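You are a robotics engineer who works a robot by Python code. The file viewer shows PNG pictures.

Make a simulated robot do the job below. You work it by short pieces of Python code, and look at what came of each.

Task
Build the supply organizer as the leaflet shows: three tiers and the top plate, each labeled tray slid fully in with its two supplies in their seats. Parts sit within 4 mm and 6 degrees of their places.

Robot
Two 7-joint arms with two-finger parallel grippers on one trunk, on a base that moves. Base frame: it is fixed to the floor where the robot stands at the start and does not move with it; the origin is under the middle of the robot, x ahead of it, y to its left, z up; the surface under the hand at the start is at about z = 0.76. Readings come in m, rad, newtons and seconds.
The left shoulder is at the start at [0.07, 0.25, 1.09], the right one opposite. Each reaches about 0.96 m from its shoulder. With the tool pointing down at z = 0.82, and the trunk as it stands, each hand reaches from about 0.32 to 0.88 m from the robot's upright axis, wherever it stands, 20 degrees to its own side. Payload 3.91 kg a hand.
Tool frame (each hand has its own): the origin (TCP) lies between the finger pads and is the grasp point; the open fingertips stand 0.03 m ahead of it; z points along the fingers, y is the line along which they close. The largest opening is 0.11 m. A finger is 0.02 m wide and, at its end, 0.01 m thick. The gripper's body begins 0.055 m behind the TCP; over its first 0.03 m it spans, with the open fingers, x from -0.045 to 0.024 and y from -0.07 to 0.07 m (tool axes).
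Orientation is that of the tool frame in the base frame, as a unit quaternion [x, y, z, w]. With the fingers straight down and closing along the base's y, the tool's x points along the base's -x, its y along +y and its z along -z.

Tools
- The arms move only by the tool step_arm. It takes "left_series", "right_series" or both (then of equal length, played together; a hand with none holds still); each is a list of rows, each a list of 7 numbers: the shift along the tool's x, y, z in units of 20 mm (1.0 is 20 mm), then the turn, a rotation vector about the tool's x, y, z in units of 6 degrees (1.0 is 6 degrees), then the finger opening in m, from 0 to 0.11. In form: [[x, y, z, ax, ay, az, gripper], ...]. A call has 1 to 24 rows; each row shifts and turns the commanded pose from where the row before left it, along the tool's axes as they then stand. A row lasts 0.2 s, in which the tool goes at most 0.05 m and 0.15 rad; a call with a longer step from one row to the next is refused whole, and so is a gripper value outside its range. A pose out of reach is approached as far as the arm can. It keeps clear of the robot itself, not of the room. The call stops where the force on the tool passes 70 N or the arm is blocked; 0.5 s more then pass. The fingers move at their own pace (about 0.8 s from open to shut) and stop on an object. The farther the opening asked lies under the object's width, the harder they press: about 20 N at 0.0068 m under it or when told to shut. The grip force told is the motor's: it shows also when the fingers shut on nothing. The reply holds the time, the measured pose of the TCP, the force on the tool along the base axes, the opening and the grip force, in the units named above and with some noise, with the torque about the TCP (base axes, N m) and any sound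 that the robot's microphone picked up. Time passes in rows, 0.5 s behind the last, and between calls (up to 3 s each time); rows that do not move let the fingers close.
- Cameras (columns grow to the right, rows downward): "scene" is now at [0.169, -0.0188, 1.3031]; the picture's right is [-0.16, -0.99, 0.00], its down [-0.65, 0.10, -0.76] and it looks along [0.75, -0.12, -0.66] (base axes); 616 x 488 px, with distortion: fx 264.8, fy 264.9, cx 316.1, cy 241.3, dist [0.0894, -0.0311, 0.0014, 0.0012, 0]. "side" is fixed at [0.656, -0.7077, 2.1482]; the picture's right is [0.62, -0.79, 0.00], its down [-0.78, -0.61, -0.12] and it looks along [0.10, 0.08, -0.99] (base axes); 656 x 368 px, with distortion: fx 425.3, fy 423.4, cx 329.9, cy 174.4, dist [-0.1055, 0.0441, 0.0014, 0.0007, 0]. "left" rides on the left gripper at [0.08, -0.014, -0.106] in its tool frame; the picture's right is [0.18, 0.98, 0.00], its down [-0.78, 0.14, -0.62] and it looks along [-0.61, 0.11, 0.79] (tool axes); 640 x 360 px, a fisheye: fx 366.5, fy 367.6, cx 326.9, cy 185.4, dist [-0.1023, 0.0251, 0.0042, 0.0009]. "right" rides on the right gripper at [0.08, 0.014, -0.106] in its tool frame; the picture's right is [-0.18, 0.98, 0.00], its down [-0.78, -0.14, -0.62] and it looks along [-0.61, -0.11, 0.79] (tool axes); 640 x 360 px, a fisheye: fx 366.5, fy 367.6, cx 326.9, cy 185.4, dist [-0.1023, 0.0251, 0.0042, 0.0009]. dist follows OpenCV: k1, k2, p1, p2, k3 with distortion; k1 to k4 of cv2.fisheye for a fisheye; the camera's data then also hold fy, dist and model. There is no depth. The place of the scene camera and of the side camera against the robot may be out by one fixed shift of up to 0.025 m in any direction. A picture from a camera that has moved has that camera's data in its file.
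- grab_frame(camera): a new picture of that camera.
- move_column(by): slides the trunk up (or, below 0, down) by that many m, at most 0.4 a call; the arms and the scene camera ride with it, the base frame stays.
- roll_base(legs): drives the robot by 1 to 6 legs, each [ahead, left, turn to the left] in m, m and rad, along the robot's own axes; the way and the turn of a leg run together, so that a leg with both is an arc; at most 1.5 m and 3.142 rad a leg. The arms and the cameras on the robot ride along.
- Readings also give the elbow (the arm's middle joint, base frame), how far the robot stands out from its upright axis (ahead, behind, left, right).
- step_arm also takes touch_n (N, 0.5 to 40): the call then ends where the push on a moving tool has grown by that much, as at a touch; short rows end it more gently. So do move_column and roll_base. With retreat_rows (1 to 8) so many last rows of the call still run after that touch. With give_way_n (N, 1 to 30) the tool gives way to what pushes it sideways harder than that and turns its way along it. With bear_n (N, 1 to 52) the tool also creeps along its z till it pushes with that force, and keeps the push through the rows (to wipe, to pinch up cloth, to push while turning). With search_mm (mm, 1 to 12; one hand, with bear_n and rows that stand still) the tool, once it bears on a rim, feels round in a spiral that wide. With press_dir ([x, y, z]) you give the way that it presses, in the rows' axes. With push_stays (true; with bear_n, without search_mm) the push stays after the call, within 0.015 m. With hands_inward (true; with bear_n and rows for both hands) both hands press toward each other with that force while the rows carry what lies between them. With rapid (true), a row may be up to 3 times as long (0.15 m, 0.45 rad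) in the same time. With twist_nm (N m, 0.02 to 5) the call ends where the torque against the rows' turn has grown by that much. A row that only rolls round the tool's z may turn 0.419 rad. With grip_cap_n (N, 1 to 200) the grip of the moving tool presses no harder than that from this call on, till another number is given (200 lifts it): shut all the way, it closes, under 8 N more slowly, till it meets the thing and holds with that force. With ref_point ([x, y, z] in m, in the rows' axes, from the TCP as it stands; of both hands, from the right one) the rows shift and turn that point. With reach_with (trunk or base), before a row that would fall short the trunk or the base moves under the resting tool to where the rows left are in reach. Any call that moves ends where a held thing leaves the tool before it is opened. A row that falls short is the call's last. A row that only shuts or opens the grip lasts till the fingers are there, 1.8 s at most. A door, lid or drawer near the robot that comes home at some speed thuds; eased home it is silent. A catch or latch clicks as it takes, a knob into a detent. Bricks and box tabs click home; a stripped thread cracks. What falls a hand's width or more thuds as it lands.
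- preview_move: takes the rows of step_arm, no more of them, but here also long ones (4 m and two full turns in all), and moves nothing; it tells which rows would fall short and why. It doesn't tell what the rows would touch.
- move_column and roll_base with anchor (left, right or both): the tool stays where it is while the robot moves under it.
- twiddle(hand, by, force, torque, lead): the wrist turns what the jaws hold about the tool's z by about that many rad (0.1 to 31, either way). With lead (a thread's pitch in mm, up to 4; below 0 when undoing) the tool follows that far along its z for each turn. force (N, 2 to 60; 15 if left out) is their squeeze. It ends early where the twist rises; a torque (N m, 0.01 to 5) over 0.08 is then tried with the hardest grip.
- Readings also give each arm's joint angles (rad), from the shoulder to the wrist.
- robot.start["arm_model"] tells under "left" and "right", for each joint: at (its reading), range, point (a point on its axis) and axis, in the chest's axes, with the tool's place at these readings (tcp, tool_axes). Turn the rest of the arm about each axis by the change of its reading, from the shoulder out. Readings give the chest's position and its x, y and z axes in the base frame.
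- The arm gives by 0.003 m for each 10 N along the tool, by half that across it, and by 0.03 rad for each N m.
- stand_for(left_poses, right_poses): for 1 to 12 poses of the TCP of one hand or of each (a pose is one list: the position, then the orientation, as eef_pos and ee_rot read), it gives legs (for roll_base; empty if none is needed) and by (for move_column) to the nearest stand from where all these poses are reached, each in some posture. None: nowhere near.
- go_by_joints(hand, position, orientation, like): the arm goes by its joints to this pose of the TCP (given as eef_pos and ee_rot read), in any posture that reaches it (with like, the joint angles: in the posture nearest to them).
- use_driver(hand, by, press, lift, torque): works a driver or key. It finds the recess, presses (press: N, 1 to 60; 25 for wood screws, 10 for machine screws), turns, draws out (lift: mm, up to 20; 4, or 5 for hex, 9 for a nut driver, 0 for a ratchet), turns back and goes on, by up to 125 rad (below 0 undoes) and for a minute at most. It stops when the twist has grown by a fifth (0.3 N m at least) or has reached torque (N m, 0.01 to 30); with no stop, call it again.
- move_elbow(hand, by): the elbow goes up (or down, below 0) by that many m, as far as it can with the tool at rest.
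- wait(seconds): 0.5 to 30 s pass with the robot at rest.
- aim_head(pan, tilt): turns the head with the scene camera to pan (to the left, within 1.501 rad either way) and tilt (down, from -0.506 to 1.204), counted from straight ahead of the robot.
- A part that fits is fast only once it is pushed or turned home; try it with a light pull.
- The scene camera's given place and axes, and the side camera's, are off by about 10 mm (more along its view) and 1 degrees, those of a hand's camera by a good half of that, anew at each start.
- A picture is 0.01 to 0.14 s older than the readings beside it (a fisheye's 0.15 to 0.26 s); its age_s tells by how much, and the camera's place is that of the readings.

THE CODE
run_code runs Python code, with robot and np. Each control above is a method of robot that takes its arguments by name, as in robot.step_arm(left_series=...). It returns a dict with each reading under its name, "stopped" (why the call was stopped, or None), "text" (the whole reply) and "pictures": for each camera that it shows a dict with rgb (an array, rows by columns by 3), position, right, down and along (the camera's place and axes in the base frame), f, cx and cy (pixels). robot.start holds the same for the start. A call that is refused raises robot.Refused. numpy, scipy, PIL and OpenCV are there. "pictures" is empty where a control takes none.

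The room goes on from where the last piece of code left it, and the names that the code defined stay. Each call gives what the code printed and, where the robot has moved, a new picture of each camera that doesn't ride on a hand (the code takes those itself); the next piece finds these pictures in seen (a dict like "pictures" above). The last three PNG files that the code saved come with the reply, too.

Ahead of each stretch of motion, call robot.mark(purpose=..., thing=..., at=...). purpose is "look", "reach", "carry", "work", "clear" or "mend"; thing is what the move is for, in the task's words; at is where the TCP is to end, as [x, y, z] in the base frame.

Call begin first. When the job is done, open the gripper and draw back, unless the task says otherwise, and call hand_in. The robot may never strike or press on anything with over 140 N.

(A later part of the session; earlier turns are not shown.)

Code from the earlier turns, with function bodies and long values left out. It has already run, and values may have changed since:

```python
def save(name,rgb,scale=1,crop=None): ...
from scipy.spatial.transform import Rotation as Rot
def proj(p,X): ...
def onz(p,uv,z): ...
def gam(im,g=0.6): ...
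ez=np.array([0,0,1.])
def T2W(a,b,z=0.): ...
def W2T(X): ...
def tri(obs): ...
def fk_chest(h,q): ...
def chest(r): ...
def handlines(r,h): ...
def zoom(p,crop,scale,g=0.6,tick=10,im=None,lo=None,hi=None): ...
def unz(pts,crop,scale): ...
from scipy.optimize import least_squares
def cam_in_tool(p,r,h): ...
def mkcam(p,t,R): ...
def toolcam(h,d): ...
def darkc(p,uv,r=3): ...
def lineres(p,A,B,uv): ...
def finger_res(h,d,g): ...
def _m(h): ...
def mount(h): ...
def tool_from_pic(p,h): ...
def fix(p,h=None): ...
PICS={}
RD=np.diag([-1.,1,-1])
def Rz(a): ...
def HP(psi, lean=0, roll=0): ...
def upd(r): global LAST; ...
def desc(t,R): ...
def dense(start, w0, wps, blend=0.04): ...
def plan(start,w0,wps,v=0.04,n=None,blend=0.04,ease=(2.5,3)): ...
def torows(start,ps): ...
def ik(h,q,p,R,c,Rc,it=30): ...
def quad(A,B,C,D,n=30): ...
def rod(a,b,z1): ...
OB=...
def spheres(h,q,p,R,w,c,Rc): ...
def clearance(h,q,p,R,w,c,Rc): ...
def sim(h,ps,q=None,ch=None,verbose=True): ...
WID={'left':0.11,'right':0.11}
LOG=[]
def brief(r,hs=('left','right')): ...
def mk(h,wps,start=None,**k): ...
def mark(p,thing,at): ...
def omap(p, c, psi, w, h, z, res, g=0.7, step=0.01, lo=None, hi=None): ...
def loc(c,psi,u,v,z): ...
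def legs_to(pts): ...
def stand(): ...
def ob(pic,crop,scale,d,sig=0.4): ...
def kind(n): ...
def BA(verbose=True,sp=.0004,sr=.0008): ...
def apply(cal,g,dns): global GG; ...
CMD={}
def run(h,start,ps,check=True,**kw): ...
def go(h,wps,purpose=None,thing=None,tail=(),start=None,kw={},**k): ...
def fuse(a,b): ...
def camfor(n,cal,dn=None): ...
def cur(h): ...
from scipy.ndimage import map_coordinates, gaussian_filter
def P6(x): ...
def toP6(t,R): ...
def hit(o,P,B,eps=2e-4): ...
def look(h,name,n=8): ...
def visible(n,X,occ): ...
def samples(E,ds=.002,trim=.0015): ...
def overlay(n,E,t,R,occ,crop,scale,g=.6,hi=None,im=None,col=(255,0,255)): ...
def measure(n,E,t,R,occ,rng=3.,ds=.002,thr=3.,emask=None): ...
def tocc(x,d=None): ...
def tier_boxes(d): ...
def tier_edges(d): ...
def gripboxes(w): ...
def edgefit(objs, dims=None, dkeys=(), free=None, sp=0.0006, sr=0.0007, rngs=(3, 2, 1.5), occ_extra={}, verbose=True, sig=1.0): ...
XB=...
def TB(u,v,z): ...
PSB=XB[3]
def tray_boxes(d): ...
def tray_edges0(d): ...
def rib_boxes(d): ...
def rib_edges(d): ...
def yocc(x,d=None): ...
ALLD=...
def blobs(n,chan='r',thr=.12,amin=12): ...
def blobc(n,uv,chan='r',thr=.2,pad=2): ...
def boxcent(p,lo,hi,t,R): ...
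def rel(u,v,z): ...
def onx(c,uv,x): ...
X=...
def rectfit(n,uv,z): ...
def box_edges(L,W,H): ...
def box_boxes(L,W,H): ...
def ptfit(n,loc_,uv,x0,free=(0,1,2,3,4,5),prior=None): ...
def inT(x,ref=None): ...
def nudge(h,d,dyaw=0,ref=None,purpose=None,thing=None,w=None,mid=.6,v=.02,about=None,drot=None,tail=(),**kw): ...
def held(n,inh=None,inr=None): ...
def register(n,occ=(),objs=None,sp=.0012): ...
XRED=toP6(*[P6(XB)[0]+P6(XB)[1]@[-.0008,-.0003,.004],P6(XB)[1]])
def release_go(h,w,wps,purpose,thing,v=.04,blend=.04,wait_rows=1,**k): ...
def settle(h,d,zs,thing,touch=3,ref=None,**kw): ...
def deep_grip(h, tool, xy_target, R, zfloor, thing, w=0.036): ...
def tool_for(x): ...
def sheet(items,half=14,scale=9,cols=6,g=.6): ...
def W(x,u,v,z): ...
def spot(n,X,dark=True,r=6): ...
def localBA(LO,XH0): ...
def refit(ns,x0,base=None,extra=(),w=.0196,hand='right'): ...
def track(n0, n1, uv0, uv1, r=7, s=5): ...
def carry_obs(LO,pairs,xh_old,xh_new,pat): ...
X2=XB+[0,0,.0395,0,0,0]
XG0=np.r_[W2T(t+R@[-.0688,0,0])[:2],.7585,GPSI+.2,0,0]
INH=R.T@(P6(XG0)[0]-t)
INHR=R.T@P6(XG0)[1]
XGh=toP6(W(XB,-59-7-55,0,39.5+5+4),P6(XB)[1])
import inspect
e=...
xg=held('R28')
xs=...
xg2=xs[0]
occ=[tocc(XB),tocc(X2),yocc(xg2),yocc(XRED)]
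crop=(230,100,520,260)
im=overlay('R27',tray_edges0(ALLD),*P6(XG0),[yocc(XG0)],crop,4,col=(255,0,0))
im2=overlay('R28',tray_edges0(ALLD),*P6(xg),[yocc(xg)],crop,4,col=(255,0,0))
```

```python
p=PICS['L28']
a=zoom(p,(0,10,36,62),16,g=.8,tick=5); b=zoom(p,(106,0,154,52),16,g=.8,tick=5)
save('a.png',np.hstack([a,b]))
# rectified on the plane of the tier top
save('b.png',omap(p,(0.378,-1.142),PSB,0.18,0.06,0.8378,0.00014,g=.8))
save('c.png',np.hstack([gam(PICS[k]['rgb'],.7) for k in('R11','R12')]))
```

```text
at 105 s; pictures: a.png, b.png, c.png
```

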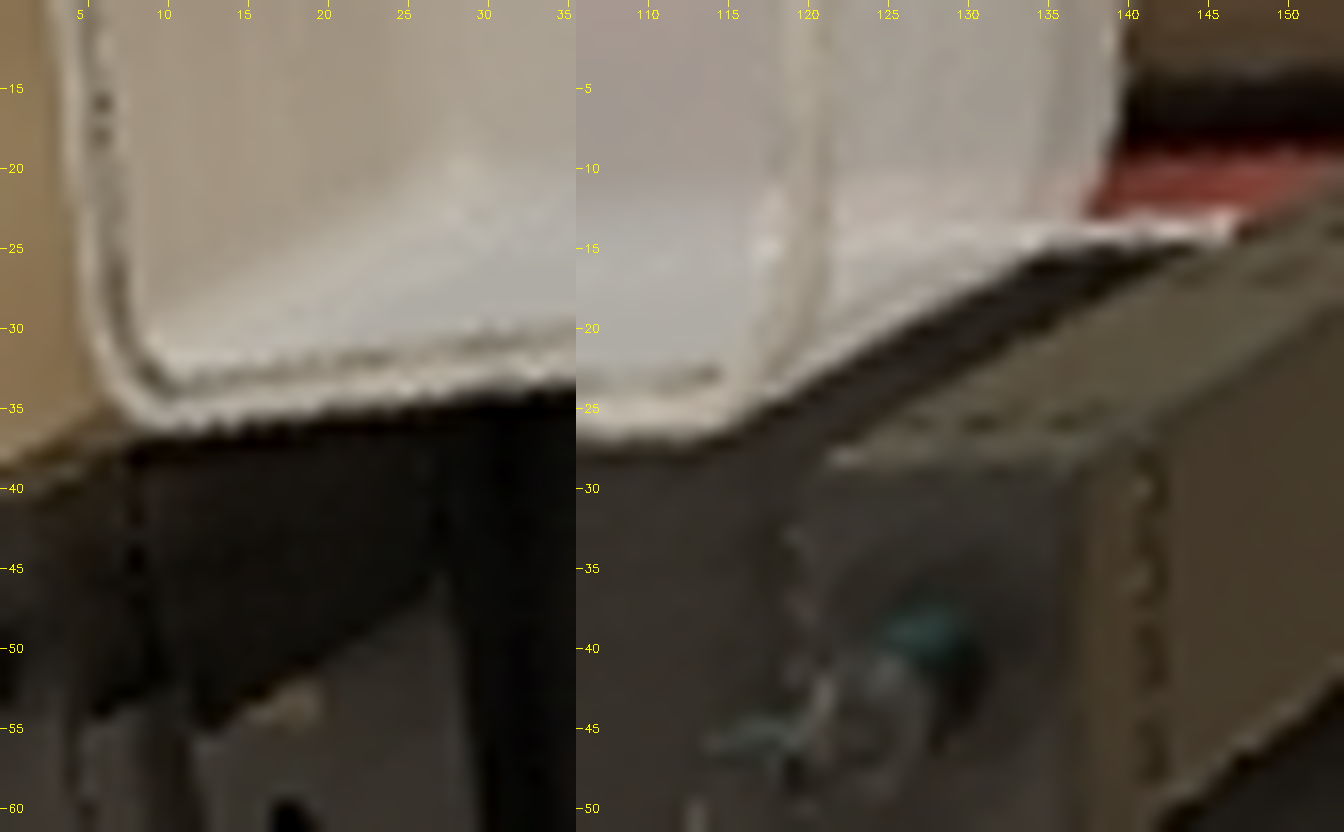

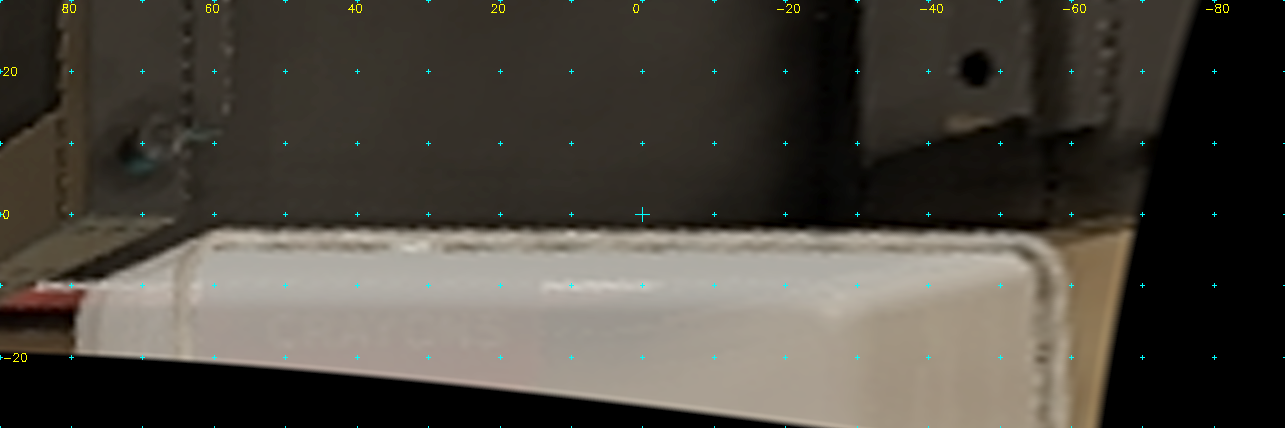

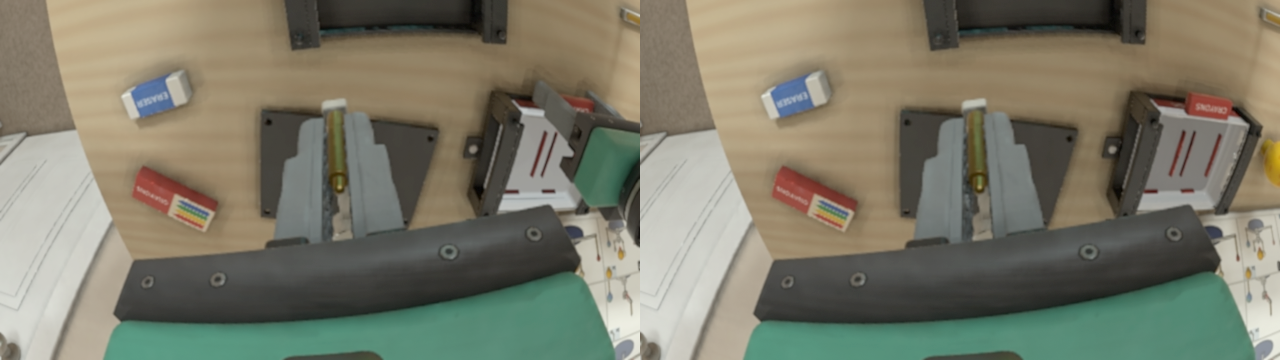

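```python
t,R=CMD['right']; Rr=P6(XB)[1]
seq=[(.0003,-.0018,-.0025),(.004,-.002,-.0036)]+[(u,-.002,-.0036) for u in(.012,.025,.045,.065,.085,.100,.109,.114,.117,.120)]
ps=[(t+Rr@np.array(s),R,WID['right']) for s in seq]
print(WID)
mark('work','green TAPE tray',ps[-1][0])
r=run('right',(t,R),ps,touch_n=8)
look('left','L29'); look('right','R29'); look('scene','C29')
save('a.png',zoom(PICS['L29'],(0,0,260,220),4)); save('b.png',gam(PICS['R29']['rgb'],.7),2)
```

```text
{'left': 0.0395, 'right': 0.0}
stopped: None | t 110.1
  right T=[ 0.3657 -1.1423  0.8418] psi -0.12 lean -0.20 roll 0.00 | read [ 0.3649 -1.142   0.8417] F [-2.4 -0.1 -0.5] Tq [0.02 0.13 0.02] w 0.0554 g 20.1
    q [1.265, 0.096, -1.817, 1.628, -1.901, 1.323, -1.55] elbow [ 0.35 -1.5   1.13]
  chest [-0.09  -1.221  1.255]
   ["right joints allow a turn about the tool's z of: [5.236, -1.396]"]
  miss mm [-1.   1.4  0.7] deg [0.35 0.11 0.14]
at 110 s; pictures: scene, side, a.png, b.png
```

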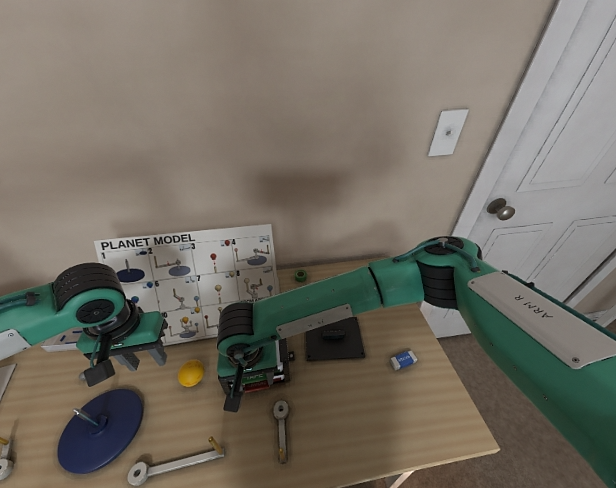

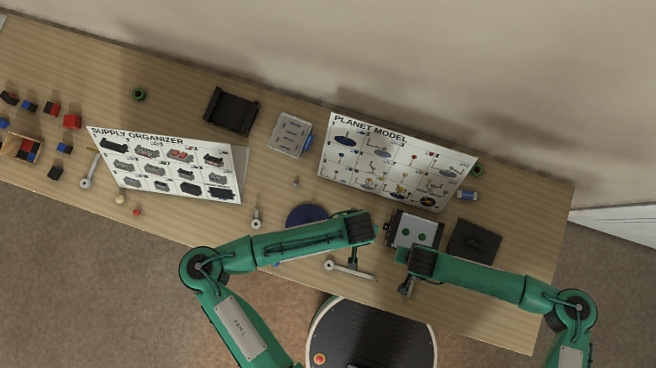

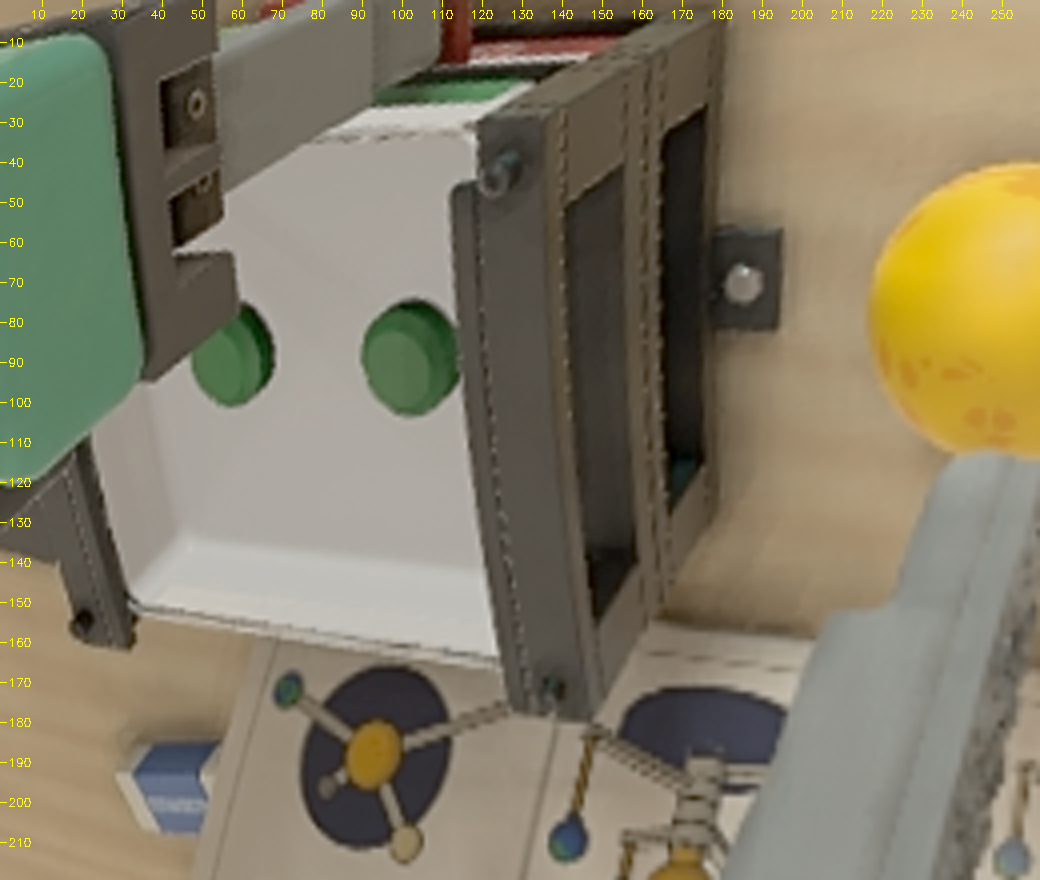

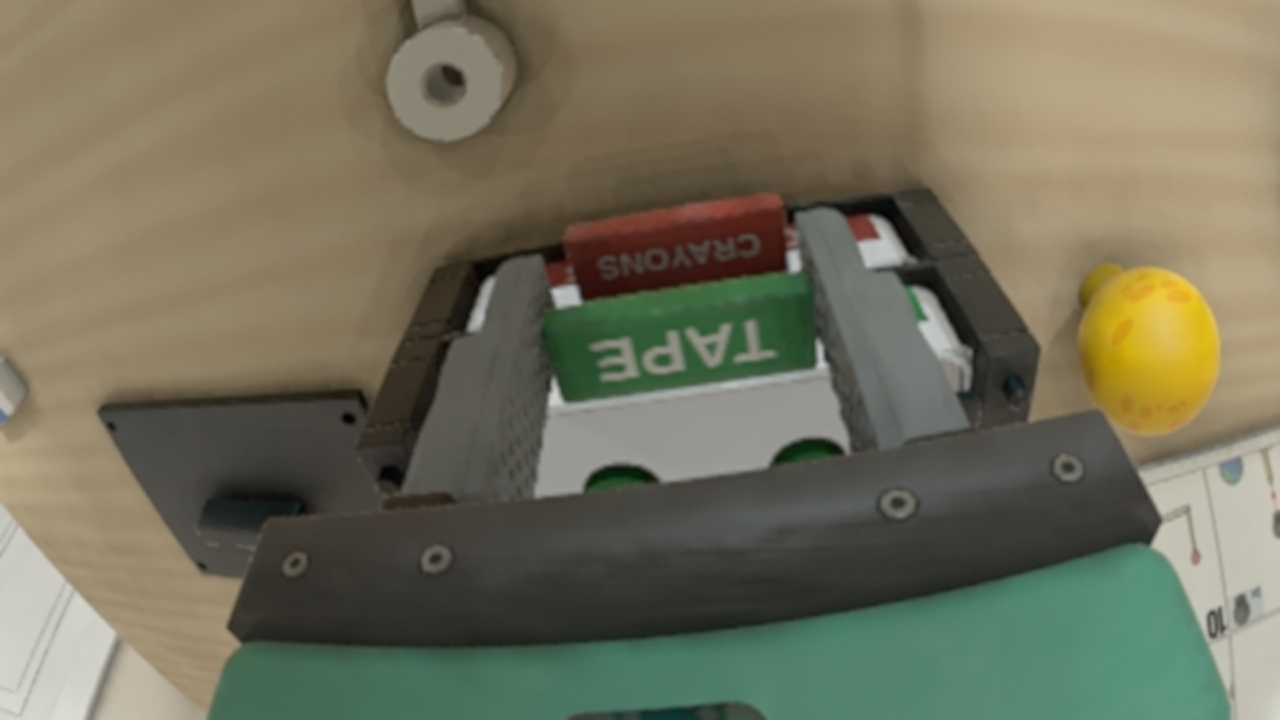

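```python
XG=np.array([.4357,-1.142,.8018,PSB,0,0])
register('L29',[yocc(XG),yocc(XRED),(*P6([.3657,-1.1423,.85,0,0,0]),np.array([((-.06,-.075,-.05),(.05,.075,.2))]))],[XB,X2])
d,xs,dn=edgefit([dict(x=XG.copy(),free=[0],prior=np.array([.005,.003,.002,.5,.5,.5]),pics=['L29'],E=tray_edges0,B=tray_boxes)],ALLD,sp=1e-5,sr=1e-5,rngs=(4,2),occ_extra={'L29':[tocc(XB),tocc(X2)]})
save('a.png',np.hstack([omap(PICS['L29'],XB[:2],PSB,0.17,0.15,z,0.00025) for z in(0.8018+.0305,0.8018+.009)]))
print(OB.keys())
look('side','S29')
```

```text
{}
pose [ 0.4365 -1.142   0.7583 -0.257   0.      0.    ] +- [0.]
pose [ 0.4365 -1.142   0.7978 -0.257   0.      0.    ] +- [0.]
   0 L29 230 rms 0.41 [ 1.  -0.9 -4.1]
   1 L29 253 rms 0.48 [ 1.  -0.9 -4.1]
{}
pose [ 0.4361 -1.142   0.8018 -0.257   0.      0.    ] +- [0.0002]
   0 L29 65 rms 1.25 [-0. -0. -0.]
dict_keys(['supply', 'planet', 'pins'])
at 110 s; pictures: a.png
```

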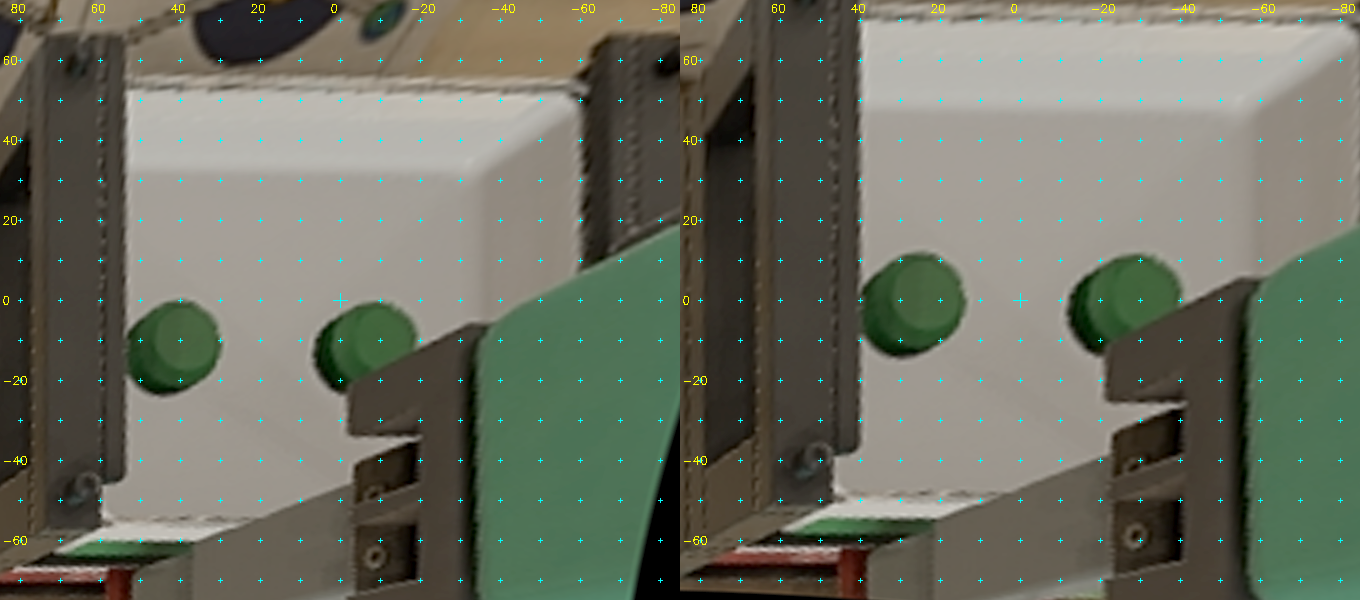

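```python
XG=np.array([.4361,-1.1422,.8018,PSB,0,0])
for k in('R26','R4','R14','L29','C29','S29'):
    print(k,np.round(proj(PICS[k],T2W(.704,-1.289,.777)),0),np.round(W2T(PICS[k]['position']),3))
save('a.png',np.hstack([gam(PICS[k]['rgb'],.7) for k in('R26','R4')]))
save('b.png',zoom(PICS['C29'],(230,210,350,320),8))
save('c.png',zoom(PICS['S29'],(420,140,530,230),9))
```

```text
R26 [[316. -57.]] [ 0.705 -1.297  0.997]
R4 [[488. 119.]] [ 0.366 -1.529  1.344]
R14 [[ 327. -334.]] [ 0.546 -1.464  1.001]
L29 [[ 60. 246.]] [ 0.322 -0.957  1.039]
C29 [[300. 274.]] [ 0.087 -1.226  1.457]
S29 [[477. 170.]] [ 0.375 -0.884  2.148]
at 110 s; pictures: a.png, b.png, c.png
```

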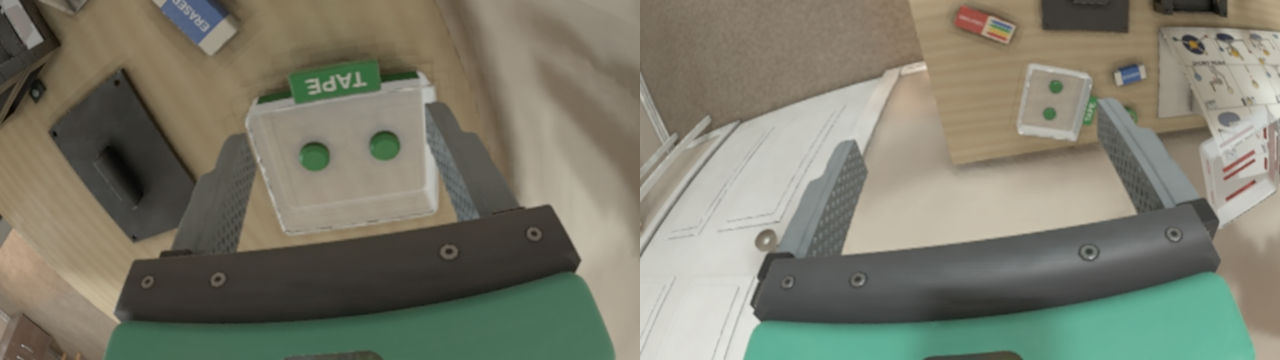

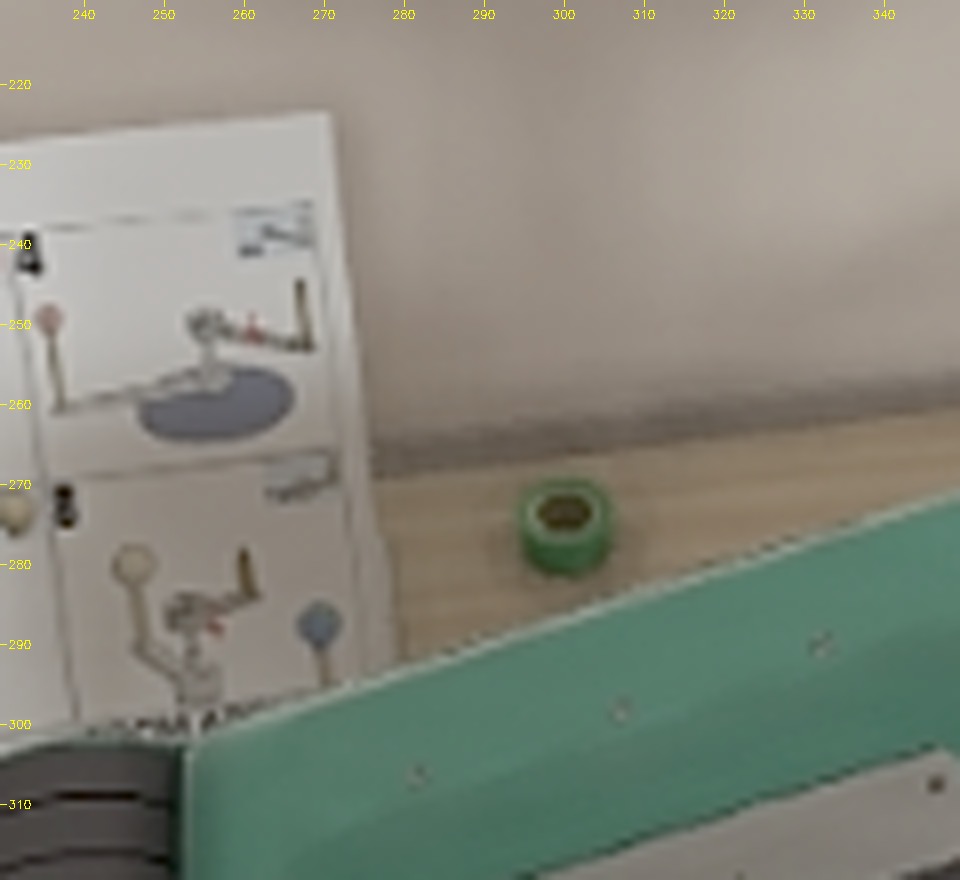

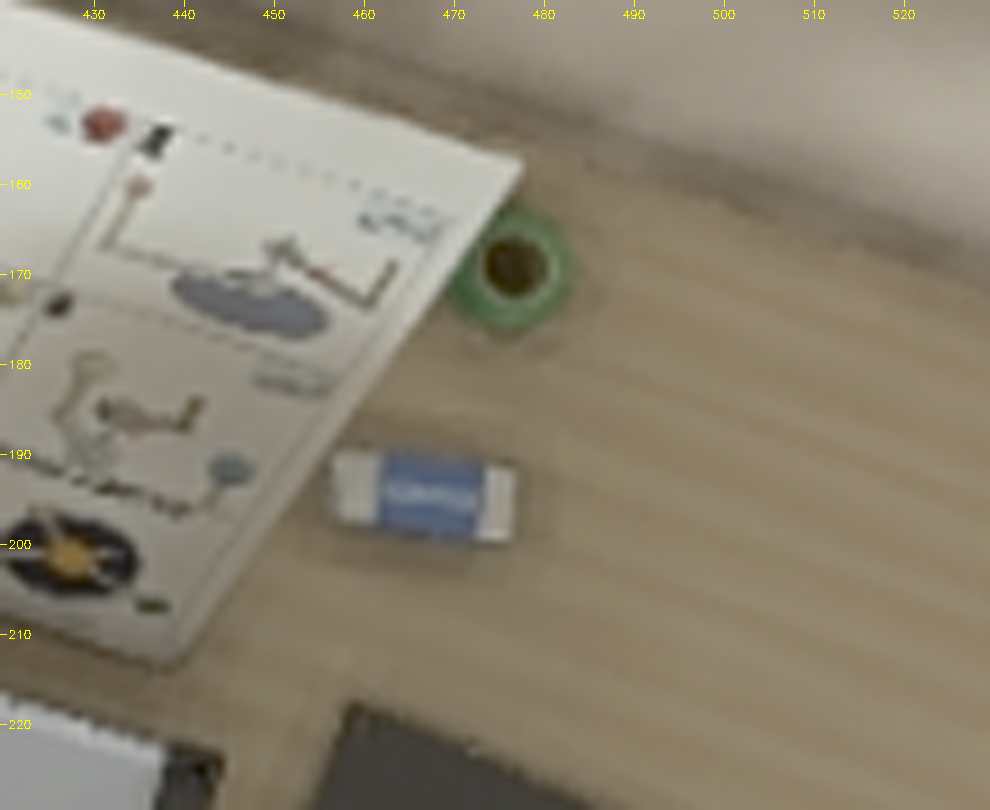

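```python
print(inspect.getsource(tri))
print('corner',tri([PICS['C29'],PICS['S29']],[(270.7,223.5),(477.8,157.7)]))
X,e=tri([PICS['C29'],PICS['S29']],[(270.7,223.5),(477.8,157.7)]); print(W2T(X))
X,e=tri([PICS['C29'],PICS['S29']],[(300,273.5),(476.7,169.3)]); print(W2T(X),e)
print(W2T(onz(PICS['C29'],[(300,273.5)],.778)),W2T(onz(PICS['S29'],[(476.7,169.3)],.778)))
def padpose(c,zt,R):
    # TCP such that the pad point 8 mm behind the tip lies over c, and the lowest tip corner is at zt
    t=T2W(c[0],c[1],0)-R@np.array([0,0,.022]); low=min((R@np.array([x,0,.031]))[2] for x in(-.008,.008)); t[2]=zt-low; return t
t,R=CMD['right']
for lean in(8,12,15,18):
    Rg=HP(0,lean); tg=padpose((.705,-1.289),.7625,Rg)
    wps=[(t+ez*.06,R,.07),(T2W(.46,-1.29,.915),HP(0,lean*.5),.066),(tg-Rg[:,2]*.065+T2W(0,-.004,0),Rg,.062)]
    ps=plan((t,R),.07,wps,v=.04,blend=.05)+[(tg,Rg,.062)]
    sim('right',ps); print(lean,W2T(tg),robot.preview_move(right_series=torows((t,R),ps))['text'][:200])
```

```text
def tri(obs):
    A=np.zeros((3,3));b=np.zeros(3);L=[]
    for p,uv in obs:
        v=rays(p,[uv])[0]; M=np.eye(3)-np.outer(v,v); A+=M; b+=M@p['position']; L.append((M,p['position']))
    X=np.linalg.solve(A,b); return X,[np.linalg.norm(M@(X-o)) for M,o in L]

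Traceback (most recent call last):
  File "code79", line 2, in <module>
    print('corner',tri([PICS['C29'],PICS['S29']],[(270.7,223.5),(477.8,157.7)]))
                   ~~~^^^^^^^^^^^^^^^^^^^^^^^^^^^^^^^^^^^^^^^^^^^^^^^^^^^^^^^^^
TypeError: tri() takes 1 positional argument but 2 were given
at 110 s; pictures: none, as the robot has not moved
```

```python
def tri2(**k):
    X,e=tri([(PICS[n],uv) for n,uv in k.items()]); return np.round(W2T(X),4),np.round(e,4)
print('corner',tri2(C29=(270.7,223.5),S29=(477.8,157.7)))
print('tape',tri2(C29=(300,273.5),S29=(476.7,169.3)))
print(W2T(onz(PICS['C29'],[(300,273.5)],.778)),W2T(onz(PICS['S29'],[(476.7,169.3)],.778)))
def padpose(c,zt,R):
    # TCP such that the pad point 8 mm behind the tip lies over c, and the lowest tip corner is at zt
    t=T2W(c[0],c[1],0)-R@np.array([0,0,.022]); low=min((R@np.array([x,0,.031]))[2] for x in(-.008,.008)); t[2]=zt-low; return t
t,R=CMD['right']
for lean in(8,12,15,18):
    Rg=HP(0,lean); tg=padpose((.705,-1.289),.7625,Rg)
    wps=[(t+ez*.06,R,.07),(T2W(.46,-1.29,.915),HP(0,lean*.5),.066),(tg-Rg[:,2]*.065+T2W(0,-.004,0),Rg,.062)]
    ps=plan((t,R),.07,wps,v=.04,blend=.05)+[(tg,Rg,.062)]
    sim('right',ps); print(lean,W2T(tg),robot.preview_move(right_series=torows((t,R),ps))['text'][:200])
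```

```text
corner (array([ 0.6786, -1.2122,  1.0206]), array([0.0005, 0.0005]))
tape (array([ 0.7052, -1.2891,  0.7767]), array([0.0002, 0.0002]))
[[ 0.7039 -1.2888  0.778 ]] [[ 0.705  -1.2889  0.778 ]]
right n 15 ikerr 0.0023 margin 0.10 q [ 1.2  -0.19 -1.65  0.14 -1.67  1.08 -2.79] elbow [ 0.33 -1.38  1.11] {'planet': (0.009, 'body', 14), 'wall': (0.037, 'wrist', 14)}
8 [ 0.7019 -1.289   0.7943] right hand would fall short: row 15 (row 15: the arm is stretched; short by 0.011 m and 0.0 rad; the last pose is in reach with the trunk moved by -0.05 m; with reach_with the robot looks for a place 
right n 15 ikerr 0.0002 margin 0.34 q [ 1.22 -0.06 -1.69  0.43 -1.75  1.03 -2.59] elbow [ 0.34 -1.44  1.11] {'planet': (0.01, 'body', 14), 'wall': (0.046, 'wrist', 14)}
12 [ 0.7004 -1.289   0.7945] every row is in reach
right n 15 ikerr 0.0002 margin 0.39 q [ 1.22 -0.01 -1.72  0.55 -1.81  0.98 -2.49] elbow [ 0.35 -1.46  1.12] {'planet': (0.012, 'body', 11), 'wall': (0.049, 'finger', 14)}
15 [ 0.6993 -1.289   0.7945] every row is in reach
right n 15 ikerr 0.0002 margin 0.43 q [ 1.22  0.03 -1.74  0.64 -1.87  0.94 -2.41] elbow [ 0.35 -1.47  1.12] {'planet': (0.012, 'body', 11), 'wall': (0.049, 'finger', 14)}
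18 [ 0.6982 -1.289   0.7945] every row is in reach
at 110 s; pictures: scene, side
```

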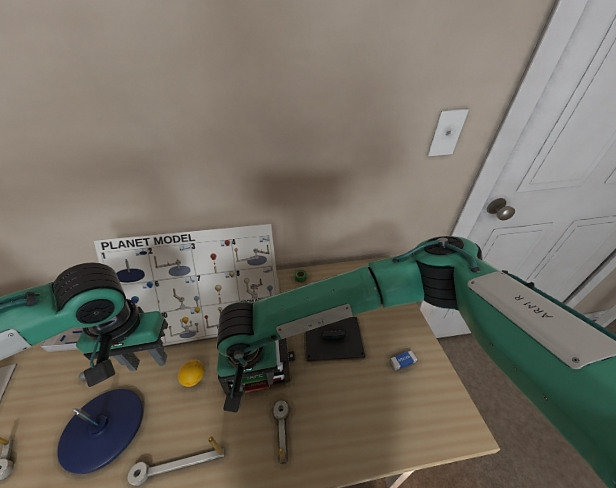

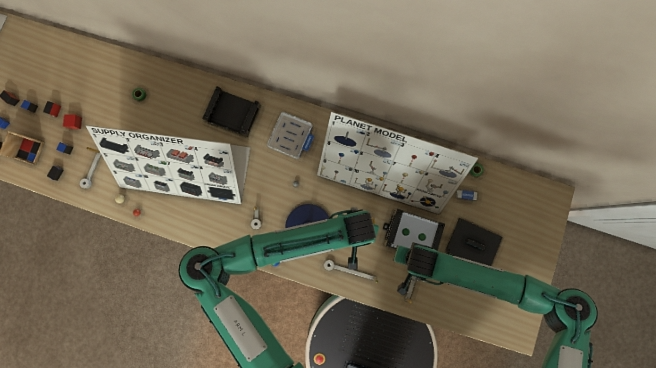

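```python
t,R=CMD['right']; Rg=HP(0,15); tg=padpose((.705,-1.289),.7625,Rg); hov=tg-Rg[:,2]*.05+T2W(0,-.003,0)
# ease off the back stop while opening
ps=[(t-T2W(.0008,0,0),R,.07)]; st=(ps[0][0],R)
ps+=plan(st,.07,[(t+ez*.055-T2W(.002,0,0),R,.07),(T2W(.47,-1.315,.915),HP(0,8),.066),(T2W(.64,-1.305,.875),Rg,.062),(hov,Rg,.062)],v=.04,blend=.05)
sim('right',ps)
mark('reach','tape roll',ps[-1][0]); r=run('right',(t,R),ps)
look('right','R30'); look('left','L30'); look('scene','C30')
save('a.png',zoom(PICS['L30'],(0,0,260,220),4)); save('b.png',zoom(PICS['R30'],(0,0,640,360),2,tick=40))
```

```text
right n 16 ikerr 0.0002 margin 0.50 q [ 1.3   0.11 -1.73  0.81 -1.83  1.06 -2.35] elbow [ 0.35 -1.51  1.15] {'planet': (0.018, 'body', 15), 'wall': (0.061, 'finger', 15)}
stopped: None | t 114.5
  right T=[ 0.6878 -1.2911  0.8409] psi 0.05 lean 14.69 roll 0.32 | read [ 0.6877 -1.2905  0.8403] F [0.4 0.3 0.9] Tq [ 0.03  0.02 -0.02] w 0.0619 g 0.1
    q [1.299, 0.105, -1.724, 0.794, -1.829, 1.056, -2.367] elbow [ 0.35 -1.5   1.15]
  chest [-0.089 -1.222  1.254]
   ["right joints allow a turn about the tool's z of: [5.585, -0.524]"]
  miss mm [ 1.5  0.9 -1.9] deg [0.3  0.31 0.13]
at 115 s; pictures: scene, side, a.png, b.png
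```

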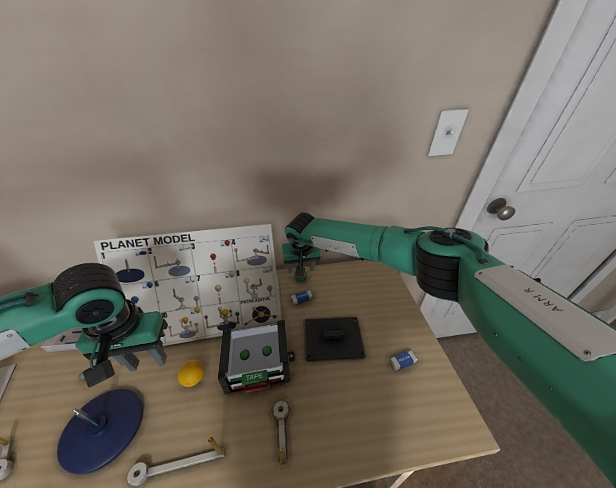

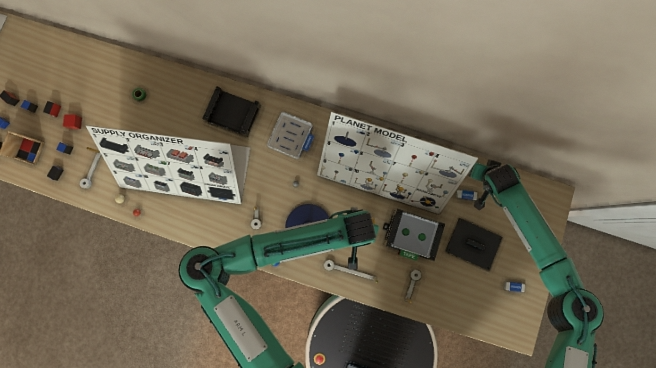

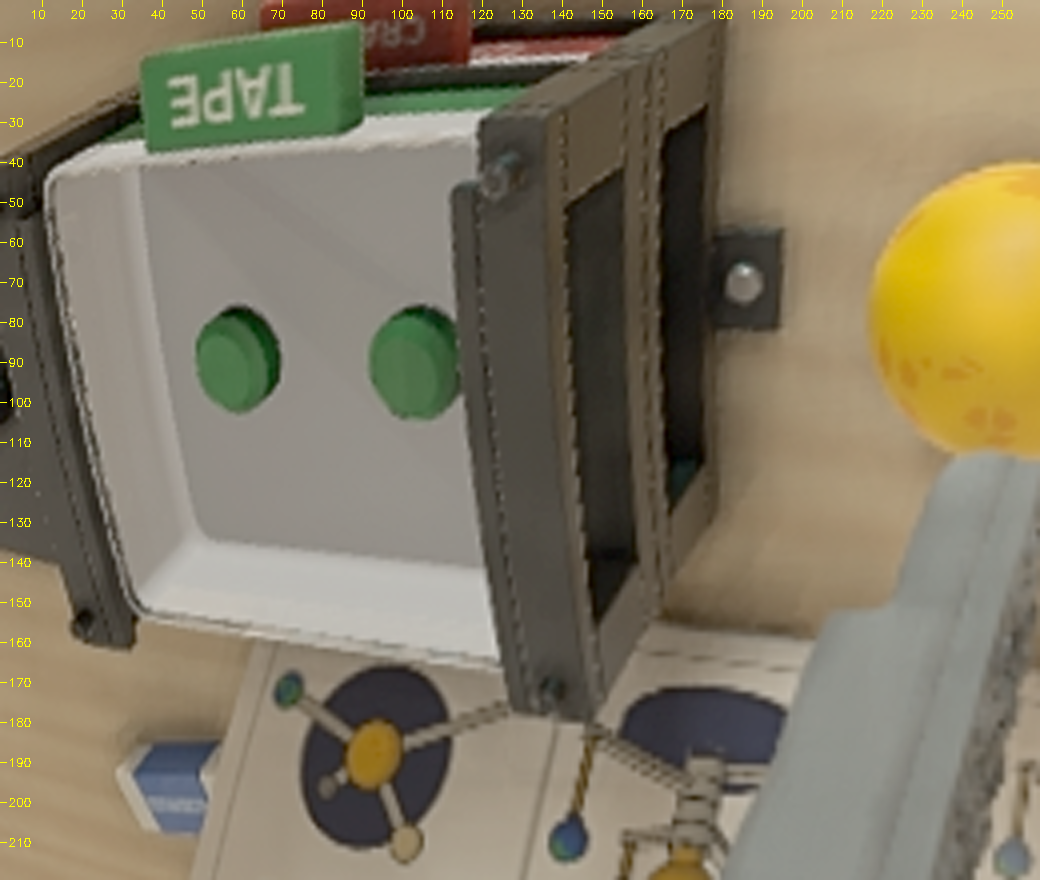

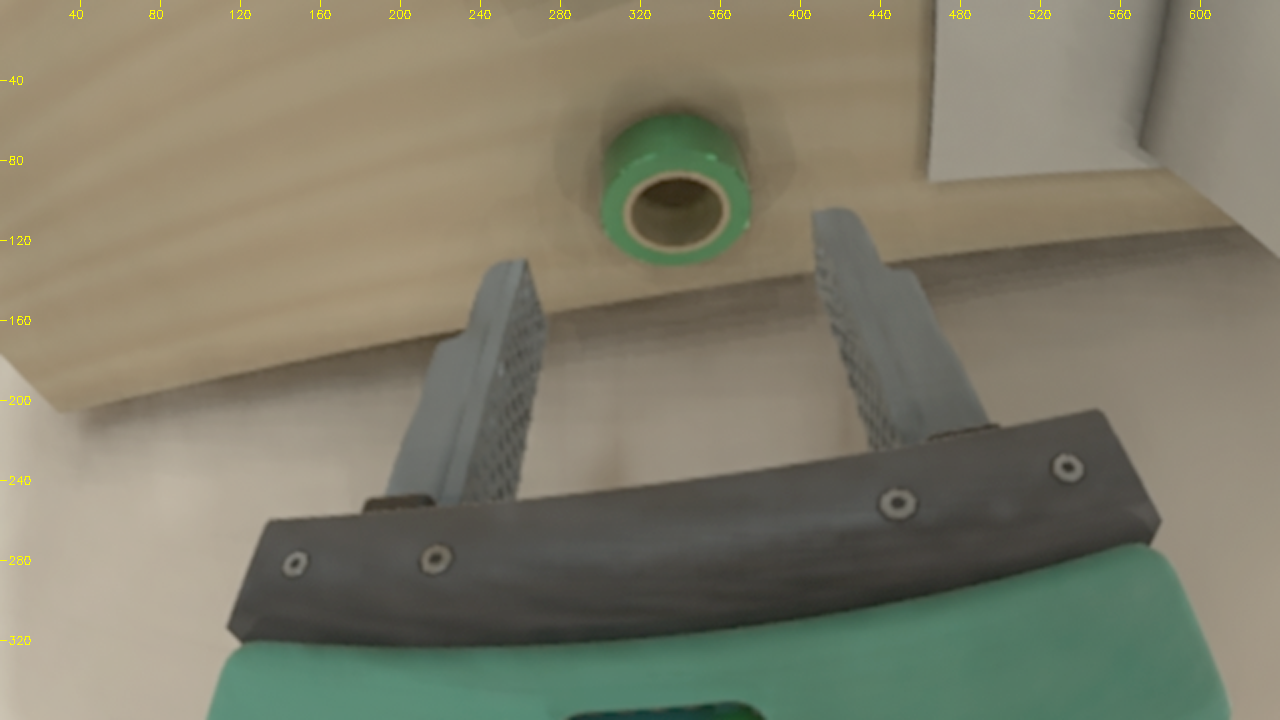

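```python
p=PICS['R30']
def circ(c,r,z,n=72,a0=0,a1=360): 
    th=np.radians(np.linspace(a0,a1,n,endpoint=(a1-a0)<360)); return np.array([T2W(c[0]+r*np.cos(x),c[1]+r*np.sin(x),z) for x in th])
def circfit(n,c,r,z,a0=0,a1=360,rng=.003,chan=None,sign=0,N=48,fixr=False):
    # radial edge search on the plane z
    p=PICS[n]; im=p['rgb'].astype(float); im=np.stack([gaussian_filter(im[...,i],.6) for i in range(3)],-1)
    c=np.array(c,float)
    for rg in(rng,rng/2):
        th=np.radians(np.linspace(a0,a1,N,endpoint=(a1-a0)<360)); rr=np.linspace(r-rg,r+rg,61); P=[]
        for x in th:
            X=np.array([T2W(c[0]+q*np.cos(x),c[1]+q*np.sin(x),z) for q in rr]); uv=proj(p,X)
            v=np.stack([map_coordinates(im[...,i],[uv[:,1],uv[:,0]],order=3,mode='nearest',prefilter=False) for i in range(3)],-1); g=np.gradient(v,axis=0)
            s=np.linalg.norm(g,axis=1) if chan is None else g@np.array(chan,float); q=rr[s.argmax()]; P.append(c+q*np.array([np.cos(x),np.sin(x)]))
        P=np.array(P); s=least_squares(lambda x:np.linalg.norm(P-x[:2],axis=1)-(r if fixr else x[2]),[*c,r],loss='soft_l1',f_scale=.0002); c=s.x[:2]; r=r if fixr else s.x[2]
    return np.round(c,4),round(r,4),round(float(np.median(np.abs(s.fun)))*1000,2)
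for z in(.775,.778,.781):
    c=W2T(onz(p,[(338.3,105.5)],z))[0][:2]
    print(z,'bore',circfit('R30',c,.0125,z,chan=(1,1,1),rng=.002),'outer',circfit('R30',c,.0205,z,-100,100,chan=(1,-.5,.5)))
for z in(.7585,.76): print('bottom',z,circfit('R30',(.705,-1.289),.0205,z,110,250,chan=(1,-.5,.5),rng=.005))
save('a.png',np.hstack([omap(p,(.705,-1.289),0,.08,.08,z,.00013) for z in(.778,.7585)]))
```

```text
0.775 bore (array([ 0.7102, -1.29  ]), np.float64(0.0124), 0.06) outer (array([ 0.7095, -1.29  ]), np.float64(0.0205), 0.1)
0.778 bore (array([ 0.7077, -1.2898]), np.float64(0.0122), 0.06) outer (array([ 0.707 , -1.2898]), np.float64(0.0201), 0.11)
0.781 bore (array([ 0.7052, -1.2896]), np.float64(0.0119), 0.06) outer (array([ 0.7045, -1.2896]), np.float64(0.0197), 0.1)
bottom 0.7585 (array([ 0.7093, -1.2893]), np.float64(0.0214), 0.16)
bottom 0.76 (array([ 0.708 , -1.2893]), np.float64(0.021), 0.11)
at 115 s; pictures: a.png
```

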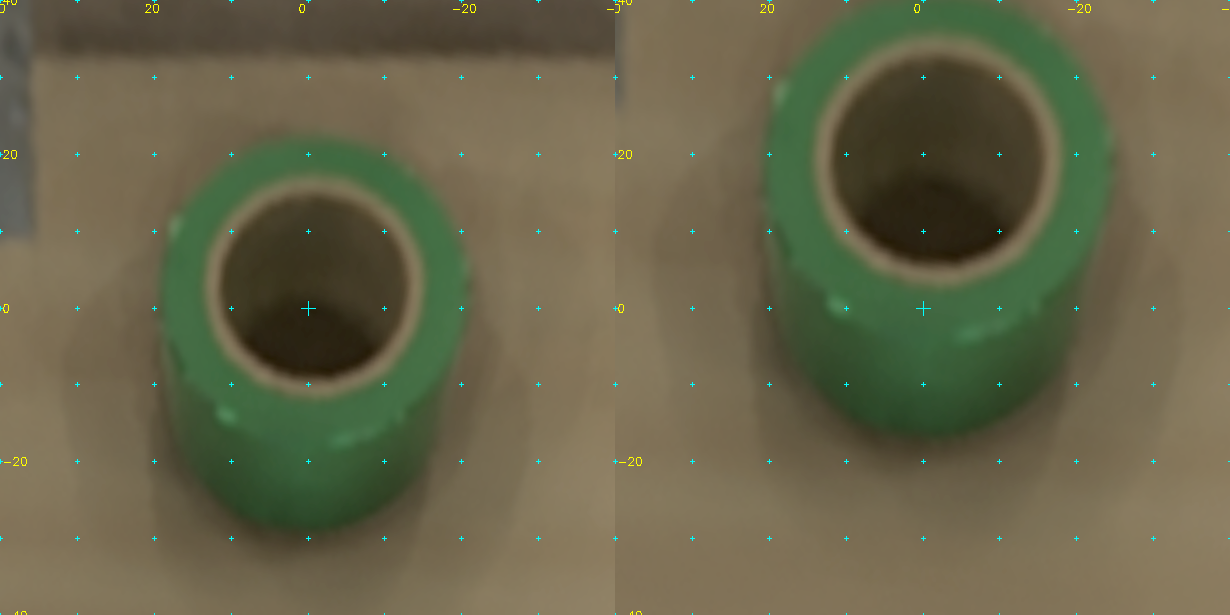

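```python
register('L30',[yocc(XG),yocc(XRED)],[XB,X2])
d,xs,dn=edgefit([dict(x=XG.copy(),free=[0,1],prior=np.array([.005,.003,.002,.5,.5,.5]),pics=['L30'],E=tray_edges0,B=tray_boxes)],ALLD,sp=1e-5,sr=1e-5,rngs=(3,2),occ_extra={'L30':[tocc(XB),tocc(X2)]})
for v in(-.0272,.0272):
    c=W2T(TB(0,v,0))[:2]
    print(v,c,'base',circfit('L30',c,.0118,.8050,50,220,chan=(1,-.5,.5),rng=.003) , 'top',[circfit('L30',c,.0105,z,-120,20,chan=(1,-.5,.5),rng=.003) for z in(.812,.814)])
save('a.png',np.vstack([omap(PICS['L30'],XB[:2],PSB,0.13,0.06,z,0.00011) for z in(0.805,0.814)]))
```

```text
{}
pose [ 0.4365 -1.142   0.7583 -0.257   0.      0.    ] +- [0.]
pose [ 0.4365 -1.142   0.7978 -0.257   0.      0.    ] +- [0.]
   0 L30 267 rms 0.49 [ 0.3 -0.8 -3. ]
   1 L30 405 rms 0.43 [ 0.3 -0.8 -3. ]
{}
pose [ 0.4369 -1.1424  0.8018 -0.257   0.      0.    ] +- [0.0001 0.0005]
   0 L30 110 rms 1.24 [-0.  0. -0.]
-0.0272 [ 0.4364 -1.1692] base (array([ 0.4378, -1.169 ]), np.float64(0.0119), 0.07) top [(array([ 0.4372, -1.1682]), np.float64(0.0115), 0.12), (array([ 0.4362, -1.1663]), np.float64(0.0114), 0.13)]
0.0272 [ 0.4366 -1.1148] base (array([ 0.4353, -1.115 ]), np.float64(0.0093), 0.22) top [(array([ 0.4374, -1.1143]), np.float64(0.0114), 0.13), (array([ 0.4364, -1.1129]), np.float64(0.0113), 0.12)]
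at 115 s; pictures: a.png
```

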